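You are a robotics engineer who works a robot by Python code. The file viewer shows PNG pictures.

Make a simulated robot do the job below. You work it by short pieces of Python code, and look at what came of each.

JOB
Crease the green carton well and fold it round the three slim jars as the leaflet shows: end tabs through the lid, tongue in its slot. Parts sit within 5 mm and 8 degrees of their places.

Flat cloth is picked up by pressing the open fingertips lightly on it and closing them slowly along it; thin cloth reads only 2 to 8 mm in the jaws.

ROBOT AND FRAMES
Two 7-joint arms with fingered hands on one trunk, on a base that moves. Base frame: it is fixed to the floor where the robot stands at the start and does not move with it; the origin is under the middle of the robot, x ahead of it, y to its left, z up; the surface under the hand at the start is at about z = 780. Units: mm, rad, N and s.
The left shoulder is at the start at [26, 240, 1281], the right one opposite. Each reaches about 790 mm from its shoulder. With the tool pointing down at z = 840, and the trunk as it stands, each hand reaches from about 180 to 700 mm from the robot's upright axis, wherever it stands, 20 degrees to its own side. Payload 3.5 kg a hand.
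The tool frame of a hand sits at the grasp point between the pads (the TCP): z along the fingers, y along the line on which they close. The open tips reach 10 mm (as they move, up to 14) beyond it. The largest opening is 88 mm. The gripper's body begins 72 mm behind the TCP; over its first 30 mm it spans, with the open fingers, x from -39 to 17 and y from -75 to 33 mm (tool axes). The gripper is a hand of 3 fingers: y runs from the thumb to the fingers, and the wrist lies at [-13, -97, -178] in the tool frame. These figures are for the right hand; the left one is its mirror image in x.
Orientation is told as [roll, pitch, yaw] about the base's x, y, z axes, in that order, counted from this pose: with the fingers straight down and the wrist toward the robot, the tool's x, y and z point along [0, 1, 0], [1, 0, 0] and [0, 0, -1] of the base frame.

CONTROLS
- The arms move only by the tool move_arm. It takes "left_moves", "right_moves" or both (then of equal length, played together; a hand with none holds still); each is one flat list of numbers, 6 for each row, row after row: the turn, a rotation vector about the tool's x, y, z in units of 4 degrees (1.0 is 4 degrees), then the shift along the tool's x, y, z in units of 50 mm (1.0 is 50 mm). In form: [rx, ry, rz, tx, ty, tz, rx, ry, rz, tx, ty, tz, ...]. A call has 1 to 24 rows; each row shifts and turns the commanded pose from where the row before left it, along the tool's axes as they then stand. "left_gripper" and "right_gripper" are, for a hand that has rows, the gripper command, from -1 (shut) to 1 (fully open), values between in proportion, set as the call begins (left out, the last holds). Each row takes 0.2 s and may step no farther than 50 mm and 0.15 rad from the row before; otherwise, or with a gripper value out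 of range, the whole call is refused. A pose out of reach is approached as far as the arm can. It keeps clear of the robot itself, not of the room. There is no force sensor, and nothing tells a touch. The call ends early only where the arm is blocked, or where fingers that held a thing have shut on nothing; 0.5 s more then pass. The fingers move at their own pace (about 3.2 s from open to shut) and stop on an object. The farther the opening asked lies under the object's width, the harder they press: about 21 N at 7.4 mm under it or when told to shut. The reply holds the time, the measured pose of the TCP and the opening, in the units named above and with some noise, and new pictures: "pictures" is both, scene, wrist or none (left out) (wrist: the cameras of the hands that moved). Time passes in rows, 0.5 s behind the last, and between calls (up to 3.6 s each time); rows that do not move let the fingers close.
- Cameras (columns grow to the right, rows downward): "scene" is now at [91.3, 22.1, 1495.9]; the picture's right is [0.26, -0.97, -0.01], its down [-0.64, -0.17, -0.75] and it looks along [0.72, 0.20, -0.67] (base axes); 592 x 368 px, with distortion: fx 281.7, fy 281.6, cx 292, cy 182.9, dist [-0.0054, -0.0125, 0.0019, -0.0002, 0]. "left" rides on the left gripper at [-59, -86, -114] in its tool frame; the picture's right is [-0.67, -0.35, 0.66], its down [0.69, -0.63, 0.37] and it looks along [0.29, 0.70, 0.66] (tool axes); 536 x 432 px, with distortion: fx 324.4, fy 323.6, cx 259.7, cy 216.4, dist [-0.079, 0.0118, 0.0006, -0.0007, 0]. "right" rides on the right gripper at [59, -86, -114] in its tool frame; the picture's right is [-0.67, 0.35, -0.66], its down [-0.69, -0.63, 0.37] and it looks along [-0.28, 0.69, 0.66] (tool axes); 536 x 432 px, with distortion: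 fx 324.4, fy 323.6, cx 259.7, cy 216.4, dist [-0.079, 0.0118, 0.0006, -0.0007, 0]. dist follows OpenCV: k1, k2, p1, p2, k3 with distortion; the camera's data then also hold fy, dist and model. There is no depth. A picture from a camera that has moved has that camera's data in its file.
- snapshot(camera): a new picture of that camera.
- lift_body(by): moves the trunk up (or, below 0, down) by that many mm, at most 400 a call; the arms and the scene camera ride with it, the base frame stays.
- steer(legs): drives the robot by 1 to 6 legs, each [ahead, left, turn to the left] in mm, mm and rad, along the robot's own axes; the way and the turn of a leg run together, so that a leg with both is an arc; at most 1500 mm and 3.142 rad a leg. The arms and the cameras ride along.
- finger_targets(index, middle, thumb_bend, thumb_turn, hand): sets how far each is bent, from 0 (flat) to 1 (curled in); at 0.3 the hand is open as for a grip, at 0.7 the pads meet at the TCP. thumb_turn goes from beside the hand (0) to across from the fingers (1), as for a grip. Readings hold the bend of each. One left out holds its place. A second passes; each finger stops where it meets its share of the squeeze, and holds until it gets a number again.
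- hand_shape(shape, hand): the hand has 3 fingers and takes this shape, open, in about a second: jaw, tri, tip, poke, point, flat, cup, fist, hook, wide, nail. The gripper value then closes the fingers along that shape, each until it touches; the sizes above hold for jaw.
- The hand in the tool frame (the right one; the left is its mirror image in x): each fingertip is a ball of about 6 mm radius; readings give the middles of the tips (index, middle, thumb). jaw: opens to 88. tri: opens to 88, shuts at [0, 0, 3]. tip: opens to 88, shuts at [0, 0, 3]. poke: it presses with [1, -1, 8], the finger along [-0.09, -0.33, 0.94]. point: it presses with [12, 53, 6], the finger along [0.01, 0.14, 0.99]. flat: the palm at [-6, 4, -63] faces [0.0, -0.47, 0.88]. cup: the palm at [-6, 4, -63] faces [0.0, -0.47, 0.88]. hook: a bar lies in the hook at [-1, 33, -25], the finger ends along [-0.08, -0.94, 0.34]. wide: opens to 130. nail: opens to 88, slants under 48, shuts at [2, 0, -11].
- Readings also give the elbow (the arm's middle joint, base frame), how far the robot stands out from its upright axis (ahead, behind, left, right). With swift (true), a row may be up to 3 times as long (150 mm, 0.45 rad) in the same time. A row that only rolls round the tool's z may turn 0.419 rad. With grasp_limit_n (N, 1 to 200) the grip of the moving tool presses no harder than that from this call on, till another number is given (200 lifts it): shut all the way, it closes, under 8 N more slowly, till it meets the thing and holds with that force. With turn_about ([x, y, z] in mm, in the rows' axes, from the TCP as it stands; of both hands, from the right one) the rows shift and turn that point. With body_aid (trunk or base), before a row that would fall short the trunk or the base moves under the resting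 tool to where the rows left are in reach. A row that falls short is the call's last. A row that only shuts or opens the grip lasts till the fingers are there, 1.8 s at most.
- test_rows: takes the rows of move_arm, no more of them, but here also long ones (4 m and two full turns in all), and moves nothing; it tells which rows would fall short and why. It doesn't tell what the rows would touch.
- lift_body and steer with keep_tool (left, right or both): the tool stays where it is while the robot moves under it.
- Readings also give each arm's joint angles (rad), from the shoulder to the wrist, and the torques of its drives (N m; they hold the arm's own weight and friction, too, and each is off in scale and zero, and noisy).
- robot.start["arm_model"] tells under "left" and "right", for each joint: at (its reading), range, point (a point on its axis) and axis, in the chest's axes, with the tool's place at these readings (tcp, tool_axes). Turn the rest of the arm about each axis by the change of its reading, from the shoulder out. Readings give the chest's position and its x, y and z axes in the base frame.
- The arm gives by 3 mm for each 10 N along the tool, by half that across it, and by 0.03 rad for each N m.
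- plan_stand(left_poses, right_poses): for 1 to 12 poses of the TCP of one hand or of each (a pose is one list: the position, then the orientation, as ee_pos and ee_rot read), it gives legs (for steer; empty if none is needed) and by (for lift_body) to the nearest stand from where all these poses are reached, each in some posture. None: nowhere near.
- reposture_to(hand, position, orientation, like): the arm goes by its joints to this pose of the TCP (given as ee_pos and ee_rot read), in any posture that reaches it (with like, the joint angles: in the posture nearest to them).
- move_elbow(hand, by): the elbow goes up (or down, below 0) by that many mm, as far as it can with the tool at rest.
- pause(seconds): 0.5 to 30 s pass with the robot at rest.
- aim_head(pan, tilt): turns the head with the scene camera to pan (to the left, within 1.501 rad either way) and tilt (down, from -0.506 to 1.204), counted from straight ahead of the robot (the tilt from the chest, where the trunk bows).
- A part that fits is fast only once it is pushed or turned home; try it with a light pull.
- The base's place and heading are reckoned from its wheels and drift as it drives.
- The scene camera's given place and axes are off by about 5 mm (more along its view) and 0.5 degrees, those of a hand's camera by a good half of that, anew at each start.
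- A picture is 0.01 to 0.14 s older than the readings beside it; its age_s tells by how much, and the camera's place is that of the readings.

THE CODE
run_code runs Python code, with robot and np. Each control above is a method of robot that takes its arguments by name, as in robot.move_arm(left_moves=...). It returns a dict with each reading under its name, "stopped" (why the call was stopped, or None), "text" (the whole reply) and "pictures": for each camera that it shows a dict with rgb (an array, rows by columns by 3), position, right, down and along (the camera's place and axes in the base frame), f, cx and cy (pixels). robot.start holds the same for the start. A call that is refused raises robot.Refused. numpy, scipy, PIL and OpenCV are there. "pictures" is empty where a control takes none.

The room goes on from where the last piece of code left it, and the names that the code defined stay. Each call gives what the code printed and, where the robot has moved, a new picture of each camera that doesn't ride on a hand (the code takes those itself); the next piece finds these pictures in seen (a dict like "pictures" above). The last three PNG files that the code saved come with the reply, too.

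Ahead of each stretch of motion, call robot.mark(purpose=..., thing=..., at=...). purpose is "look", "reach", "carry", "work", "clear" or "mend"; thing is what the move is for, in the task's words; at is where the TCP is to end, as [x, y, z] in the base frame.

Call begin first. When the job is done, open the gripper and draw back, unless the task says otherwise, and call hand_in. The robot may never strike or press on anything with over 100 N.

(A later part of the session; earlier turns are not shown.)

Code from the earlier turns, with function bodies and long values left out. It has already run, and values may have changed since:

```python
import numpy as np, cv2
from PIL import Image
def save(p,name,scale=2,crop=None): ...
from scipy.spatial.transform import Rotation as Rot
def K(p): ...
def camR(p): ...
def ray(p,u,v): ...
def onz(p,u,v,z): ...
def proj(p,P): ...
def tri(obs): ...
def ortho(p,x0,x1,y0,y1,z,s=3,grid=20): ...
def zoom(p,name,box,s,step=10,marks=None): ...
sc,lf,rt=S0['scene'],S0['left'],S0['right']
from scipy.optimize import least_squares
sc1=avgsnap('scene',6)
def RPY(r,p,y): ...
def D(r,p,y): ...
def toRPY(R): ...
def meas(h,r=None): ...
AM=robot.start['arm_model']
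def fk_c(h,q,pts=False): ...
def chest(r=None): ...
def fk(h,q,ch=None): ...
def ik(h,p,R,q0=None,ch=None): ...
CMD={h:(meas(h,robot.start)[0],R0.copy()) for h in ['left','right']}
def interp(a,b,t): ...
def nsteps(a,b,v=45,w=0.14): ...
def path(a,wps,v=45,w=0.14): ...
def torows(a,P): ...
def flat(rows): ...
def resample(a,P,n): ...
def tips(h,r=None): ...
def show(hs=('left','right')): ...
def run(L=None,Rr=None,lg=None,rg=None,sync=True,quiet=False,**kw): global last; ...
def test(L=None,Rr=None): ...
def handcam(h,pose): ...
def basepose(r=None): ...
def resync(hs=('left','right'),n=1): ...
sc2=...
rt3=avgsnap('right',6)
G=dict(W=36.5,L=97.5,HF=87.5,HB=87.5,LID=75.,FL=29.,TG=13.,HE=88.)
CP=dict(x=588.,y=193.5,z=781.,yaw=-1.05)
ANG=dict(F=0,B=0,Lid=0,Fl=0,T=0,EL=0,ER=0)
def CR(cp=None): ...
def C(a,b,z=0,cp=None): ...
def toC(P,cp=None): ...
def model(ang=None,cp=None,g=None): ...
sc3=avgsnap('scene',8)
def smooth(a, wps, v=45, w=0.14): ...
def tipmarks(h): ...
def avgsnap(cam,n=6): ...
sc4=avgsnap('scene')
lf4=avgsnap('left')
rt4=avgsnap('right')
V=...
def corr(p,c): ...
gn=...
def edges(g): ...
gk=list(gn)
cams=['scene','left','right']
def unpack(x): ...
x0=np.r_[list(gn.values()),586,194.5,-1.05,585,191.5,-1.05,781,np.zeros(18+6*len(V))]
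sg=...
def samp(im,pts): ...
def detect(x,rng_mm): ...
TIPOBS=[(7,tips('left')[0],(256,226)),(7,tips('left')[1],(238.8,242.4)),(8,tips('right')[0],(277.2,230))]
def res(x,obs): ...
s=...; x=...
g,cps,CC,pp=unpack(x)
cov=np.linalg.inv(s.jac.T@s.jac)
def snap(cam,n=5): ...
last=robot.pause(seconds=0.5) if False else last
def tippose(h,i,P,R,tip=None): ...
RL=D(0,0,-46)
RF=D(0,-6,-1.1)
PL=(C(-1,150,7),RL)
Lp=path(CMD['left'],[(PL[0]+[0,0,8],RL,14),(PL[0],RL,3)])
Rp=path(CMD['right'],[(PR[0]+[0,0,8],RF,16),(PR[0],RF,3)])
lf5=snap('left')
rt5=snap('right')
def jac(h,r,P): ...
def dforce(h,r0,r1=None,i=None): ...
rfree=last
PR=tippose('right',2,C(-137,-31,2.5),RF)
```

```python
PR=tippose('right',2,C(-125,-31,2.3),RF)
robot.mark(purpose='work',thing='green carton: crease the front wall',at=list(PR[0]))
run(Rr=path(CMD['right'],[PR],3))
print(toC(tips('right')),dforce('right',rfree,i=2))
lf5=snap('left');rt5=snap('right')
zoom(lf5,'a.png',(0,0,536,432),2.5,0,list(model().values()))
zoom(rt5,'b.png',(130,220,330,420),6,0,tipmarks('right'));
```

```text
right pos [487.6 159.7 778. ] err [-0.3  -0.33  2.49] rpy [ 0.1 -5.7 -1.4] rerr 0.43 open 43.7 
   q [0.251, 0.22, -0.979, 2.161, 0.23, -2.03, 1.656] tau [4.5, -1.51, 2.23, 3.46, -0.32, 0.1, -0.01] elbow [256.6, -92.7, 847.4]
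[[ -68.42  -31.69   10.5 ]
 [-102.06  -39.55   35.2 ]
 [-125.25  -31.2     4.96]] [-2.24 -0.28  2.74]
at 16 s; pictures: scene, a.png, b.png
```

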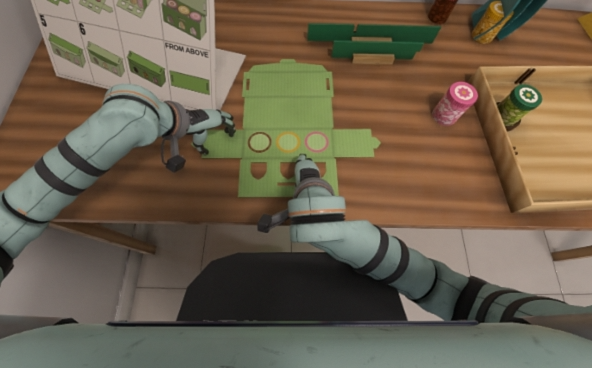

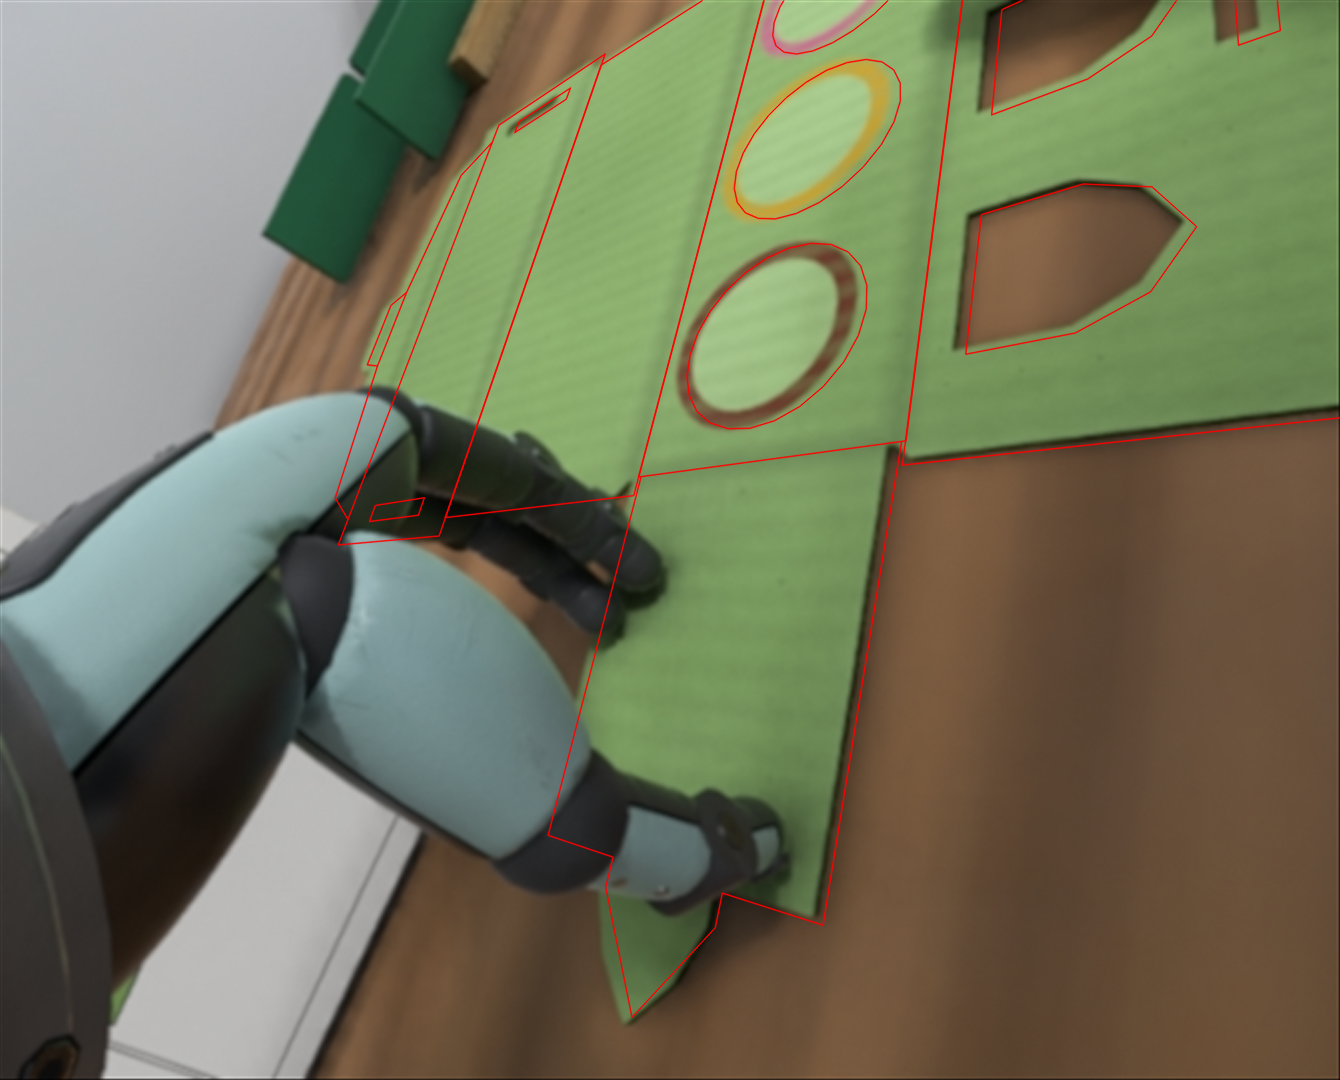

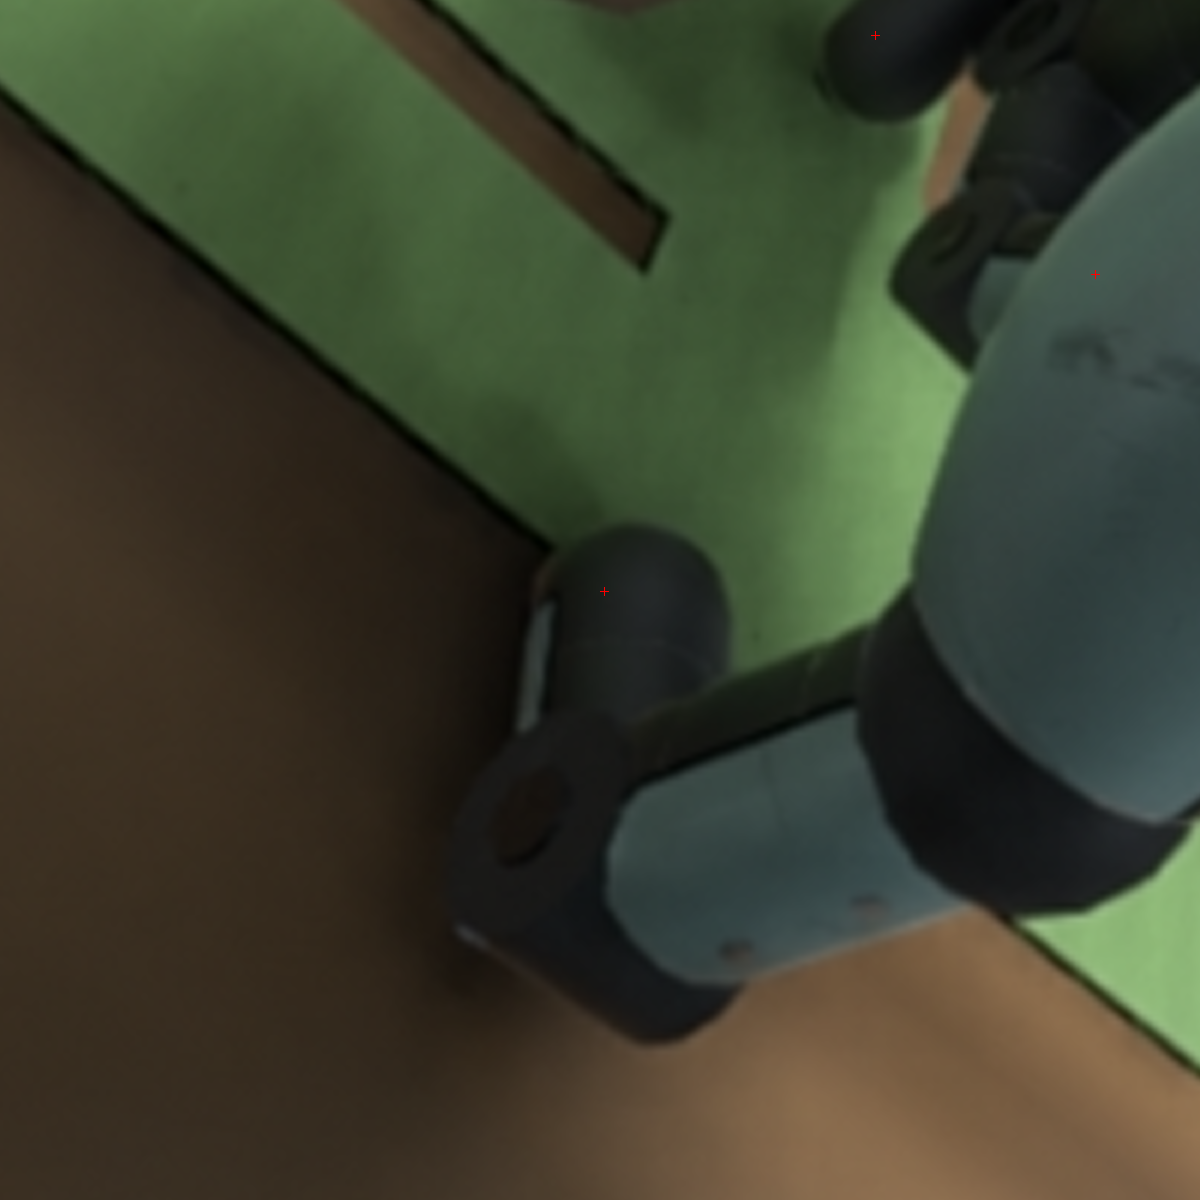

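```python
def farc(th,r,off=(-3.8,4.0),b=-31,h0=-34.2): 
    t=np.radians(th);return C(h0-r*np.cos(t)+off[0],b,r*np.sin(t)+off[1])
P=[tippose('right',2,farc(th,87-th/25,(-3.8,2.3+min(th,8)/4)),RF) for th in (2,4,7,11,15,20,25)]
run(Rr=P)
print(toC(tips('right')),dforce('right',rfree,i=2))
lf5=snap('left');rt5=snap('right')
zoom(lf5,'a.png',(0,0,536,432),2,0,list(model(dict(F=25)).values()))
zoom(rt5,'b.png',(0,0,536,432),2,0,tipmarks('right'));
```

```text
right pos [496.9 160.4 815. ] err [-0.05  0.54  1.14] rpy [ 0.1 -5.7 -1.4] rerr 0.43 open 44.1 
   q [0.262, 0.141, -0.908, 2.227, 0.298, -2.164, 1.6] tau [4.27, -3.31, 1.47, 4.55, -0.32, 0.01, -0.01] elbow [259.0, -71.7, 845.8]
[[ -59.13  -30.81   47.5 ]
 [ -92.78  -38.67   72.2 ]
 [-115.96  -30.32   41.96]] [ 0.42  0.45 -1.53]
at 18 s; pictures: scene, a.png, b.png
```

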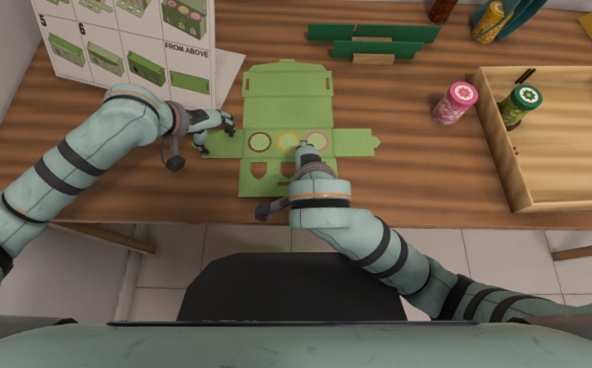

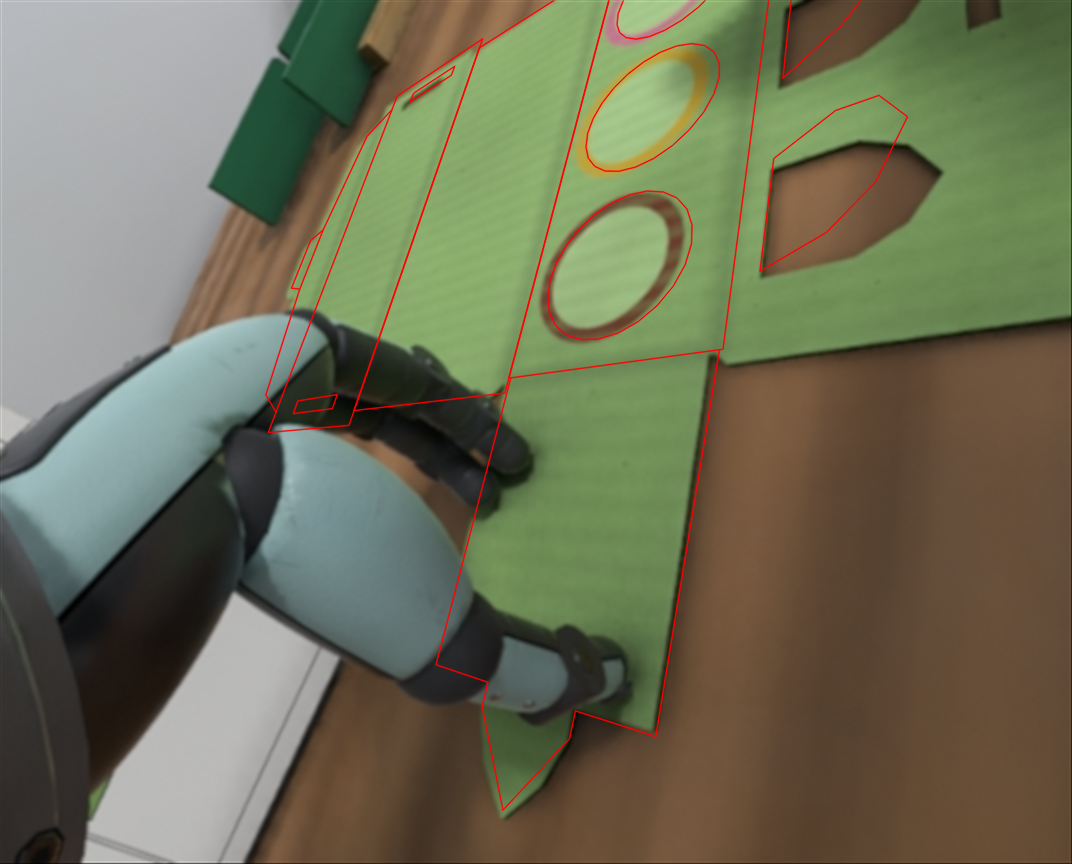

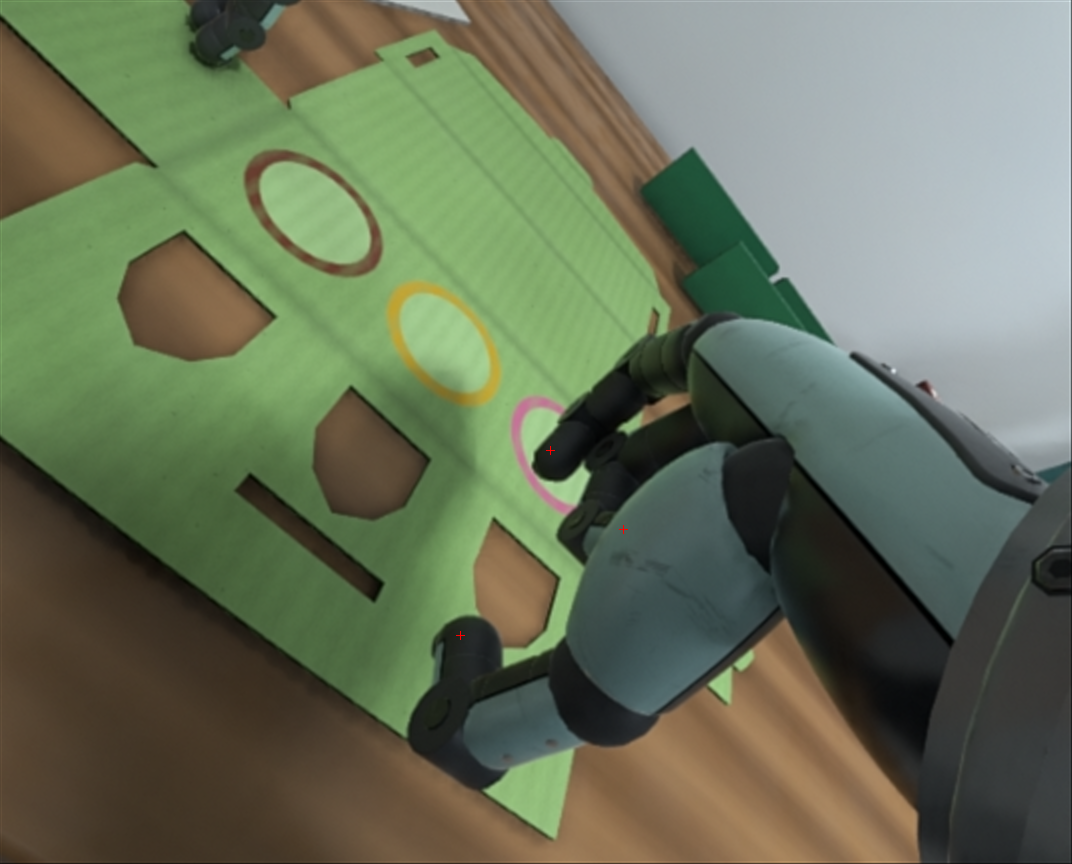

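```python
def fit_edges(views,params,ang=None,use=None,rngs=(6,3,1.5),prior=None,verbose=True):
    # fits carton pose / fold angles to green-against-wood edges
    A0=dict(ANG);A0.update(ang or {});cp0=dict(CP)
    SEG={'F':[(0,1),(1,2),(2,3)],'F1':[(1,2),(3,4)],'F2':[(0,1),(1,2),(2,3),(3,4),(4,5),(5,6),(6,7)],'B':[(0,1),(2,3)],'Lid':[(0,1),(2,3)],'Fl':[(0,1),(1,2),(3,4),(4,5)],'T':[(1,2)],'EL':[(0,1),(1,2),(6,7),(7,8)],'ER':[(0,1),(1,2),(6,7),(7,8)]}
    SEG['F3']=SEG['F4']=SEG['F2']
    if use: SEG={k:v for k,v in SEG.items() if k in use}
    def un(x):
        A=dict(A0);cp=dict(cp0)
        for k,v in zip(params,x):
            (cp if k in cp else A)[k]=float(v)
        return A,cp,x[len(params):].reshape(-1,6)
    def pts(A,cp):
        M=model(A,cp);P=[];T=[];N=[]
        for k,sg_ in SEG.items():
            cen=M[k].mean(0);hole=k[-1].isdigit()
            for i,j in sg_:
                a,b=M[k][i],M[k][j];L=np.linalg.norm(b-a);t=(b-a)/L;n=(a+b)/2-cen;n=n-t*(n@t);n/=np.linalg.norm(n)
                m=max(1,int(round(L,1)/10))
                for s in (np.arange(m)+.75)/(m+.5):P.append(a+(b-a)*s);T.append(t);N.append(-n if hole else n)
        return np.array(P),np.array(T),np.array(N)
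    x0=np.r_[[cp0[k] if k in cp0 else A0[k] for k in params],np.zeros(6*len(views))];x=x0.copy()
    sg=np.r_[[(prior or {}).get(k,20) for k in params],[.4,.4,.4,.07,.07,.07]*len(views)]
    for rg in rngs:
        A,cp,pp=un(x);P,T,N=pts(A,cp);obs=[]
        for j,p in enumerate(views):
            q=corr(p,pp[j]);u=proj(q,P);t=proj(q,P+T)-u;n0=proj(q,P+N)-u;im=p['rgb'].astype(np.float32);o=[]
            for i in range(len(P)):
                if not(4<u[i,0]<im.shape[1]-5 and 4<u[i,1]<im.shape[0]-5):continue
                n=np.array([t[i,1],-t[i,0]]);n/=np.linalg.norm(n);n*=np.sign(n@n0[i]);sc_=p['f']/np.linalg.norm(P[i]-p['position'])
                R_=max(1.5,rg*sc_);s=np.arange(-R_-3,R_+3.01,.2);col=samp(im,(u[i]+s[:,None]*n)[None])[0]
                f=1.6*col[:,1]-1.0*col[:,0];d=f[:-6]-f[6:];d[:12]=0;d[-12:]=0;k=int(np.argmax(d))+3
                if k<=15 or k>=len(s)-16:continue
                a=col[k-12];b=samp(im,(u[i]+(s[k]+max(3,2.5*sc_))*n)[None,None])[0,0]
                if a[1]-a[0]>8 and a[1]-a[2]>20 and b[0]-b[1]>0 and b[0]-b[2]>6:o.append((i,u[i]+s[k]*n,n))
            obs.append((np.array([a[0] for a in o],int),np.array([a[1] for a in o]).reshape(-1,2),np.array([a[2] for a in o]).reshape(-1,2)))
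        def rs(x):
            A,cp,pp=un(x);P,_,_=pts(A,cp);r=[(x-x0)/sg]
            for j,p in enumerate(views):
                I,U,Nn=obs[j]
                if len(I):
                    d=((proj(corr(p,pp[j]),P[I])-U)*Nn).sum(1)/0.7;r.append(np.sign(d)*np.sqrt(2*(np.sqrt(1+d*d)-1)))
            return np.concatenate(r)
        s=least_squares(rs,x,x_scale=np.minimum(sg,1),max_nfev=12);x=s.x
    A,cp,pp=un(x);sd=np.sqrt(np.diag(np.linalg.inv(s.jac.T@s.jac)))
    if verbose:print([len(o[0]) for o in obs],round(s.cost,1),{k:(round(float(v),2),round(float(e),2)) for k,v,e in zip(params,x,sd)})
    return A,cp
sc5=snap('scene')
A,cp=fit_edges([sc5,lf5,rt5],['x','y','yaw','F','ER','B'])
def over(p,name,s=2,box=None,ang=None,extra=[],step=0):
    M=[]
    for v in model(ang).values():
        for i in range(len(v)-1):
            L=np.linspace(v[i],v[i+1],max(2,int(np.linalg.norm(v[i+1]-v[i])/12)))
            M+=[L[k:k+2] for k in range(len(L)-1)]
    return zoom(p,name,box or (0,0,p['rgb'].shape[1],p['rgb'].shape[0]),s,step,M+extra)
zoom(rt5,'a.png',(200,290,280,390),10,0);zoom(rt5,'b.png',(250,180,320,260),12,0);zoom(lf4,'c.png',(270,300,330,370),14,0);
```

```text
[126, 60, 107] 51.0 {'x': (586.16, 0.31), 'y': (188.55, 0.31), 'yaw': (0.01, 0.06), 'F': (0.83, 0.21), 'ER': (0.11, 0.31), 'B': (0.15, 0.08)}
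at 18 s; pictures: a.png, b.png, c.png
```

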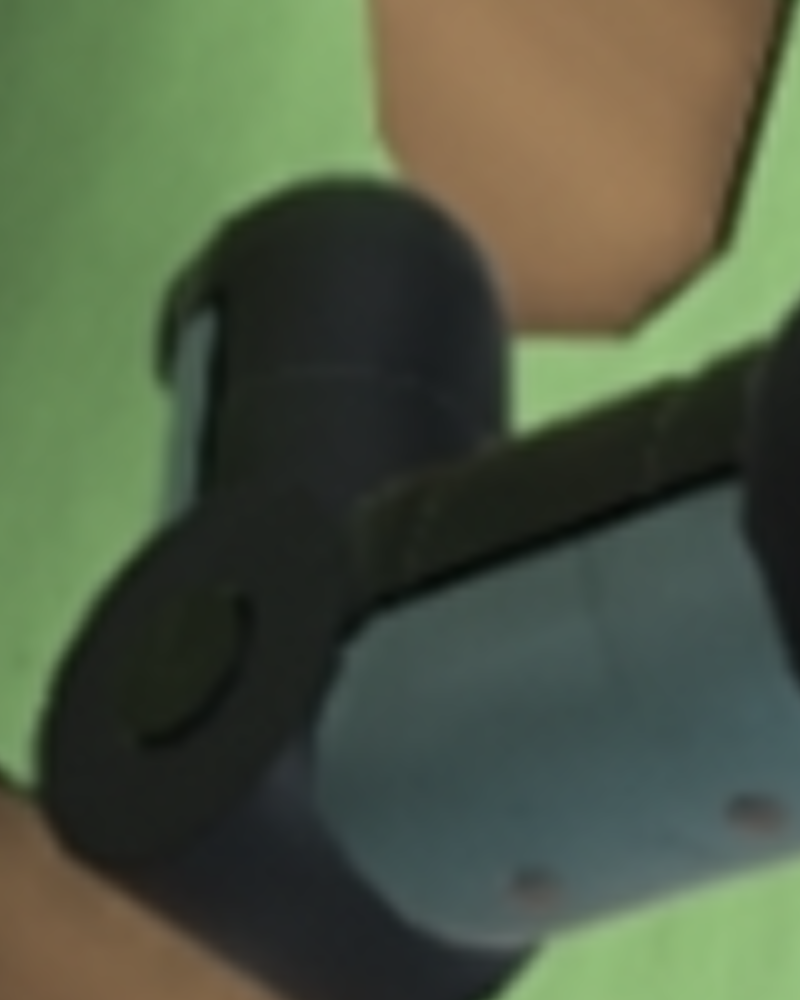

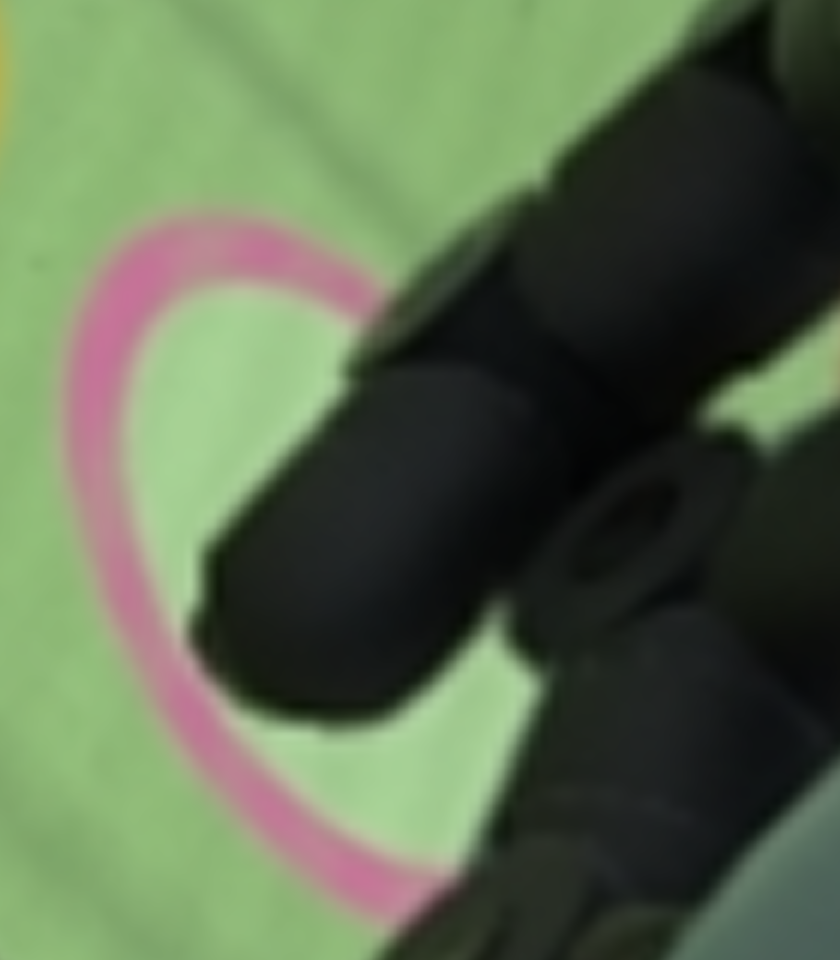

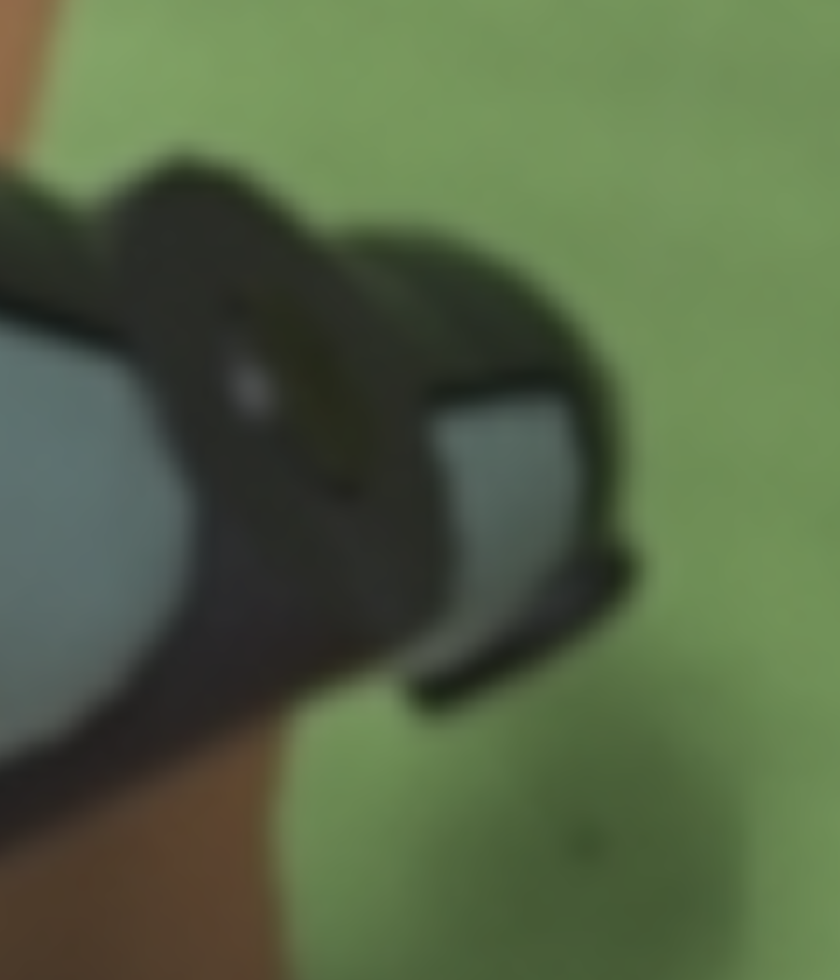

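```python
CP.update(cp)
CMD['right']=(CMD['right'][0]+[-0.3,0.2,1.2],D(0.05,-5.7,-1.4))
MID=np.array([0.65,-0.45,-10.7])
def fpinch(th,z=3.8,b=-62,r=66.8):
    t=np.radians(th);P=C(-G['W']-r*np.cos(t)+z*np.sin(t),b,r*np.sin(t)+z*np.cos(t))
    return tippose('right',0,P,D(0,th,CP['yaw']),MID)
test(Rr=[fpinch(0),fpinch(10),fpinch(20),fpinch(30),fpinch(40),fpinch(50),fpinch(60)])
robot.mark(purpose='reach',thing='green carton: front wall',at=list(fpinch(0)[0]))
run(Rr=path(CMD['right'],[fpinch(0,16)+(15,),fpinch(0,8)+(5,),fpinch(0)+(2.5,)]))
print(toC(tips('right')),dforce('right',rfree))
rt5=snap('right');over(rt5,'a.png',5,(130,160,370,400))
robot.mark(purpose='work',thing='green carton: crease the front wall',at=list(fpinch(0)[0]))
run(Rr=[CMD['right']]*3,rg=-1,grasp_limit_n=5)
print(toC(tips('right')),last['right_fingertips'],dforce('right',rfree))
rt6=snap('right');over(rt6,'b.png',5,(130,160,370,400));
```

```text
every row is in reach
right fingertips at the last pose, as now bent (base frame): [[533.0, 127.0, 817.0], [542.0, 119.0, 857.0], [505.0, 127.0, 866.0]]
right pos [483.1 124.9 775.8] err [-0.52 -0.99  1.9 ] rpy [-0.1 -0.2 -0.2] rerr 0.31 open 44.0 
   q [0.206, 0.283, -0.866, 2.236, 0.384, -2.047, 1.569] tau [2.75, -1.21, 0.95, 3.29, 0.12, 0.17, -0.04] elbow [242.7, -113.4, 849.4]
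[[ -75.21  -63.6     5.71]
 [-106.35  -71.45   33.5 ]
 [-132.32  -63.52    7.38]] [ 0.13 -0.59  3.75]
right pos [483.  125.2 775.8] err [-0.62 -0.69  1.9 ] rpy [ 0.  -0.5 -0.1] rerr 0.46 open 33.1 
   q [0.208, 0.284, -0.867, 2.238, 0.38, -2.044, 1.571] tau [2.7, -0.68, 1.23, 3.15, 0.03, -0.12, -0.08] elbow [241.6, -113.8, 849.7]
[[ -81.75  -62.56    5.17]
 [-107.35  -70.83   40.97]
 [-127.46  -62.11    6.1 ]] [[0.8, 21.5, -10.0], [-7.5, -3.8, -46.0], [1.2, -24.2, -11.3]] [0.8  0.91 3.66]
at 22 s; pictures: scene, a.png, b.png
```

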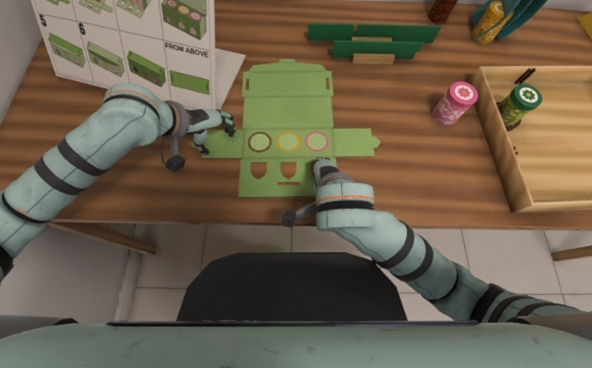

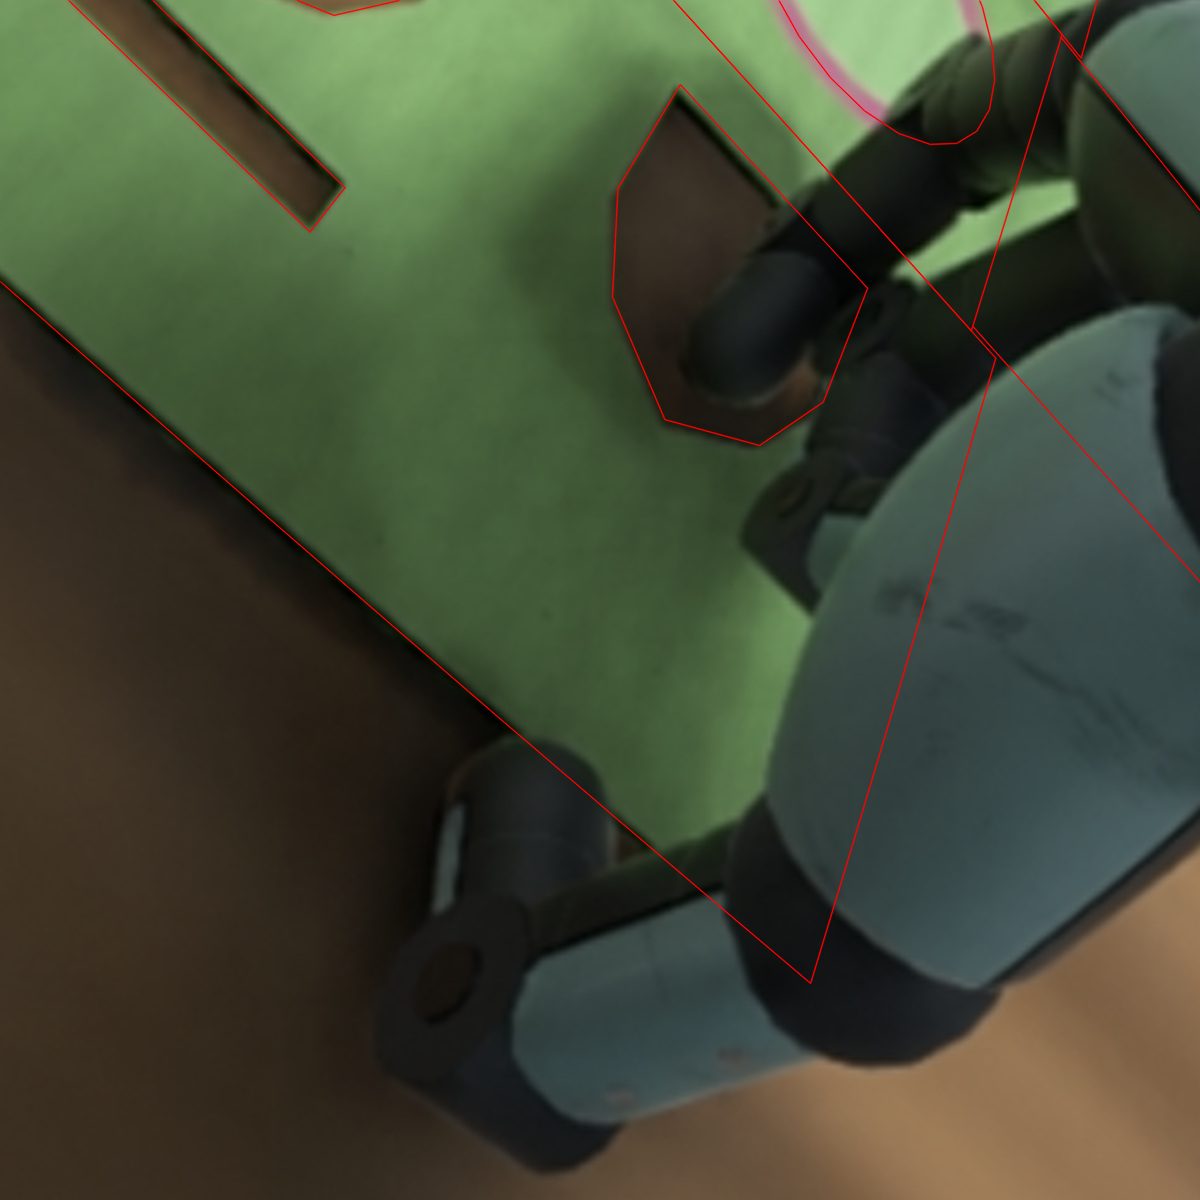

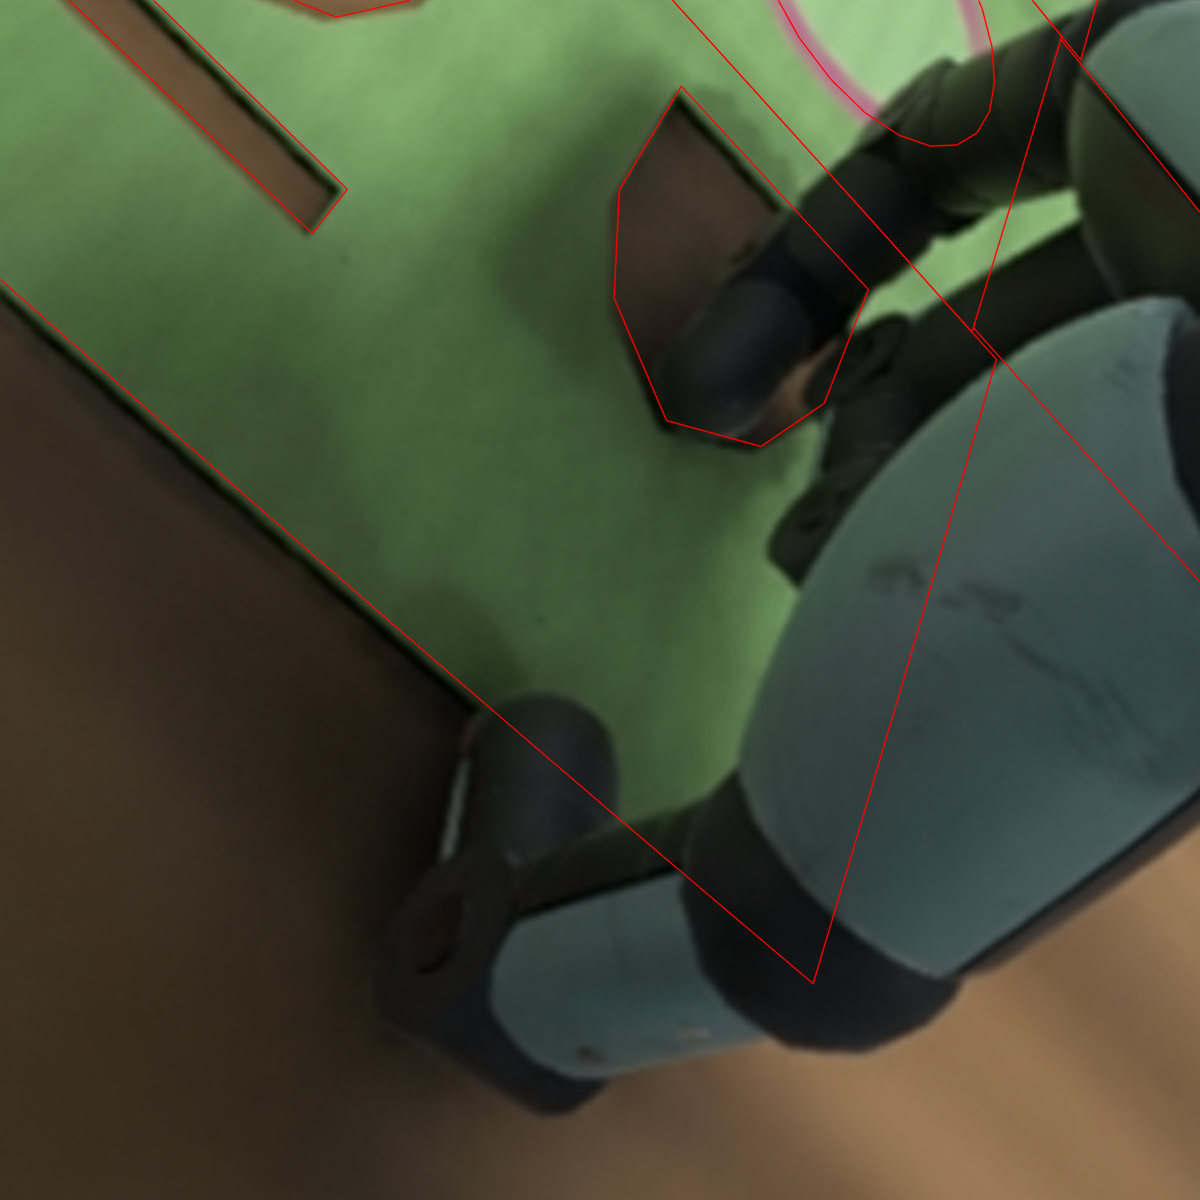

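```python
robot.mark(purpose='work',thing='green carton: crease the front wall',at=list(fpinch(55,5.3)[0]))
run(Rr=[fpinch(t,5.3) for t in (1,4,8,13,19,25)])
lf5=snap('left');rt5=snap('right');print(dforce('right',rfree))
over(lf5,'a.png',2,ang=dict(F=25));over(rt5,'b.png',2,ang=dict(F=25));
```

```text
STOPPED time_s: 24.6
left_ee_pos: [584.3, 339.7, 791.8]
left_ee_rot: [-0.005, -0.008, -0.804]
left_opening: 50.2
left_shape: jaw
left_bend: [0.46, 0.46, 0.49, 0.99]
left_fingertips: [[-4.8, 31.9, 2.7], [10.3, 32.5, 2.3], [0.3, -32.1, 1.7]]
left_joint angles: [0.412, 0.798, -0.541, 2.054, 1.162, -1.299, 0.424]
left_joint torques: [8.87, 6.17, 3.37, 2.52, 0.03, 0.08, -0.05]
left_elbow: [318.6, 621.7, 936.7]
right_ee_pos: [487.6, 126.0, 803.8]
right_ee_rot: [0.002, 0.43, -0.001]
right_opening: 7.9
right_shape: nail
right_bend: [0.75, 0.93, 0.5, 1.0]
right_fingertips: [[3.5, 5.6, -10.3], [-6.5, -3.2, -39.9], [2.2, -12.6, -12.3]]
right_joint angles: [0.846, 0.579, -1.052, 2.136, 1.497, -2.234, 2.231]
right_joint torques: [9.4, 2.12, 4.39, 3.45, -0.15, -0.04, -0.02]
right_elbow: [420.2, -166.5, 958.8]
right joints allow a turn about the tool's z of: [0.524, -2.793]
trunk travel left (down, up): [-225.0, 230.0]
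robot x, y, heading: [155.0, 187.4, -0.009]
stands out: [483.0, 261.0, 512.0, 413.0]
chest position: [167.4, 186.7, 1147.9]
chest axes: [[0.9897, -0.0109, -0.1426], [0.011, 0.9999, -0.0006], [0.1426, -0.001, 0.9898]]
head pan, tilt: [0.002, 1.051]
stopped in row 6 (right hand): the held thing left the tool; the commanded pose is now the measured one
Traceback (most recent call last):
  File "code20", line 3, in <module>
    run(Rr=[fpinch(t,5.3) for t in (1,4,8,13,19,25)])
    ~~~^^^^^^^^^^^^^^^^^^^^^^^^^^^^^^^^^^^^^^^^^^^^^^
  File "code7", line 51, in run
    raise RuntimeError('stopped')
RuntimeError: stopped
at 25 s; pictures: scene
```

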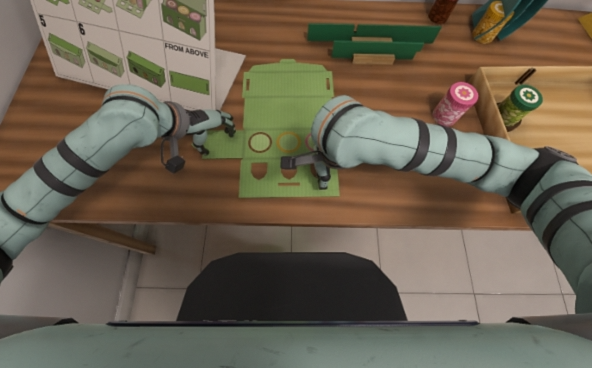

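```python
lf5=snap('left');rt5=snap('right');sc5=snap('scene')
A,cp=fit_edges([sc5,lf5,rt5],['x','y','yaw','F','B'])
over(lf5,'a.png',2);over(rt5,'b.png',2);
```

```text
[114, 58, 68] 38.1 {'x': (585.93, 0.31), 'y': (187.34, 0.32), 'yaw': (-0.06, 0.06), 'F': (-0.15, 0.39), 'B': (0.05, 0.1)}
at 25 s; pictures: a.png, b.png
```

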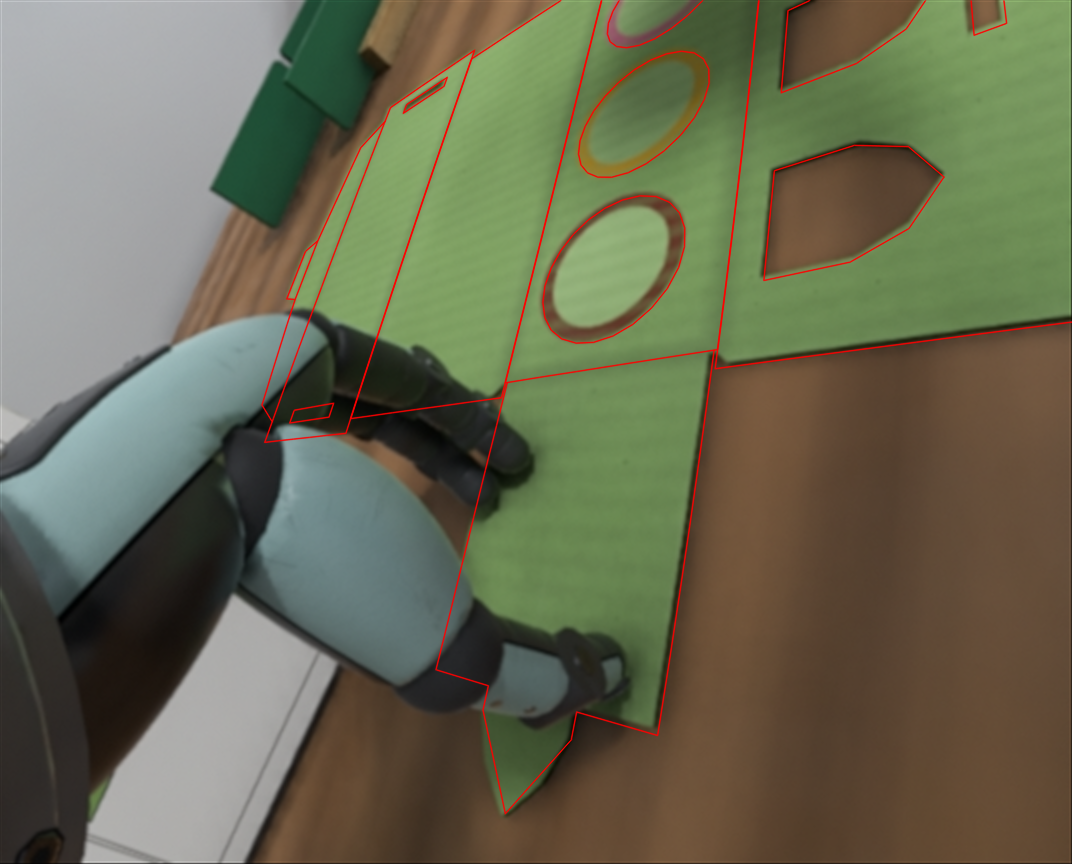

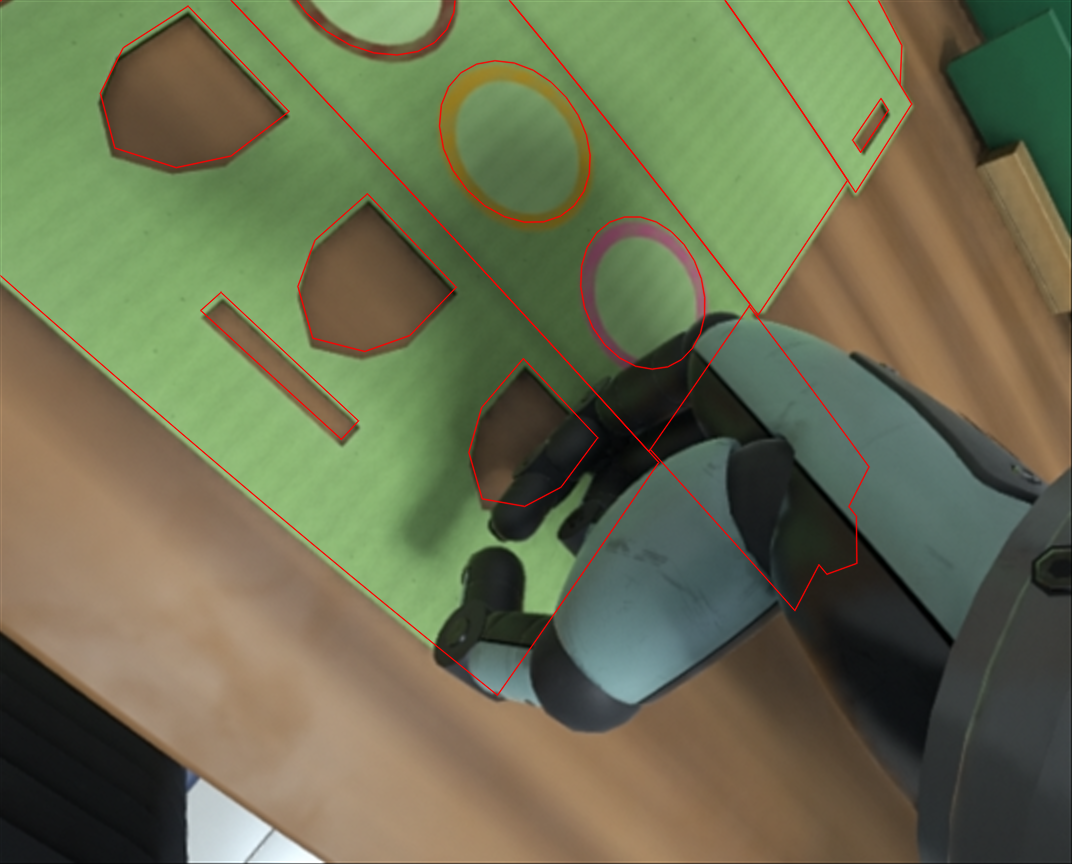

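```python
CP.update(cp)
for u,v in [(0,316),(93,385),(162,432)]: print(onz(rt5,u,v,779.3))
Image.fromarray(ortho(sc5,340,700,-60,440,779.3,2.2)).save('a.png')
TH=[1.2,-28.8,-10.8]
print(tri([(rt5,93,400),(rt4 and corr(rt4,CC['right']),10,420)]))
for yaw,pit,y in [(0,-10,160),(0,-10,220),(30,-10,160),(30,-15,220),(45,-20,220),(45,-20,160)]:
    print(yaw,pit,y);test(Rr=[tippose('right',2,(420,y,850),D(0,pit,yaw),TH),tippose('right',2,(364,y,800),D(0,pit,yaw),TH),tippose('right',2,(364,y,765),D(0,pit,yaw),TH)])
test(L=[(CMD['left'][0]+[-90,0,0],CMD['left'][1])]);
```

```text
[407.82 191.51 779.3 ]
[405.94 141.13 779.3 ]
[404.67  98.37 779.3 ]
(array([401.43, 178.06, 817.59]), [32.56, 32.56])
0 -10 160
right hand would fall short: row 2, 3 (row 2: the arm would meet the robot's body; short by 33.0 mm and 0.0 rad; another posture of the arm reaches the last pose; with body_aid the robot looks for a place from which the rows are in reach)
right fingertips at the last pose, as now bent (base frame): [[395.0, 163.0, 770.0], [383.0, 152.0, 798.0], [379.0, 162.0, 769.0]]
0 -10 220
right hand would fall short: row 2, 3 (row 2: the arm would meet the robot's body; short by 33.0 mm and 0.0 rad; another posture of the arm reaches the last pose; with body_aid the robot looks for a place from which the rows are in reach)
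right fingertips at the last pose, as now bent (base frame): [[395.0, 223.0, 770.0], [383.0, 212.0, 799.0], [379.0, 222.0, 769.0]]
30 -10 160
every row is in reach
right fingertips at the last pose, as now bent (base frame): [[390.0, 179.0, 770.0], [385.0, 164.0, 798.0], [377.0, 170.0, 769.0]]
30 -15 220
every row is in reach
right fingertips at the last pose, as now bent (base frame): [[390.0, 238.0, 773.0], [382.0, 222.0, 800.0], [376.0, 229.0, 771.0]]
45 -20 220
every row is in reach
right fingertips at the last pose, as now bent (base frame): [[384.0, 244.0, 776.0], [379.0, 225.0, 802.0], [373.0, 232.0, 772.0]]
45 -20 160
every row is in reach
right fingertips at the last pose, as now bent (base frame): [[384.0, 184.0, 776.0], [379.0, 165.0, 802.0], [373.0, 172.0, 772.0]]
every row is in reach
left fingertips at the last pose, as now bent (base frame): [[512.0, 313.0, 789.0], [523.0, 323.0, 789.0], [471.0, 362.0, 790.0]]
at 25 s; pictures: scene, a.png
```

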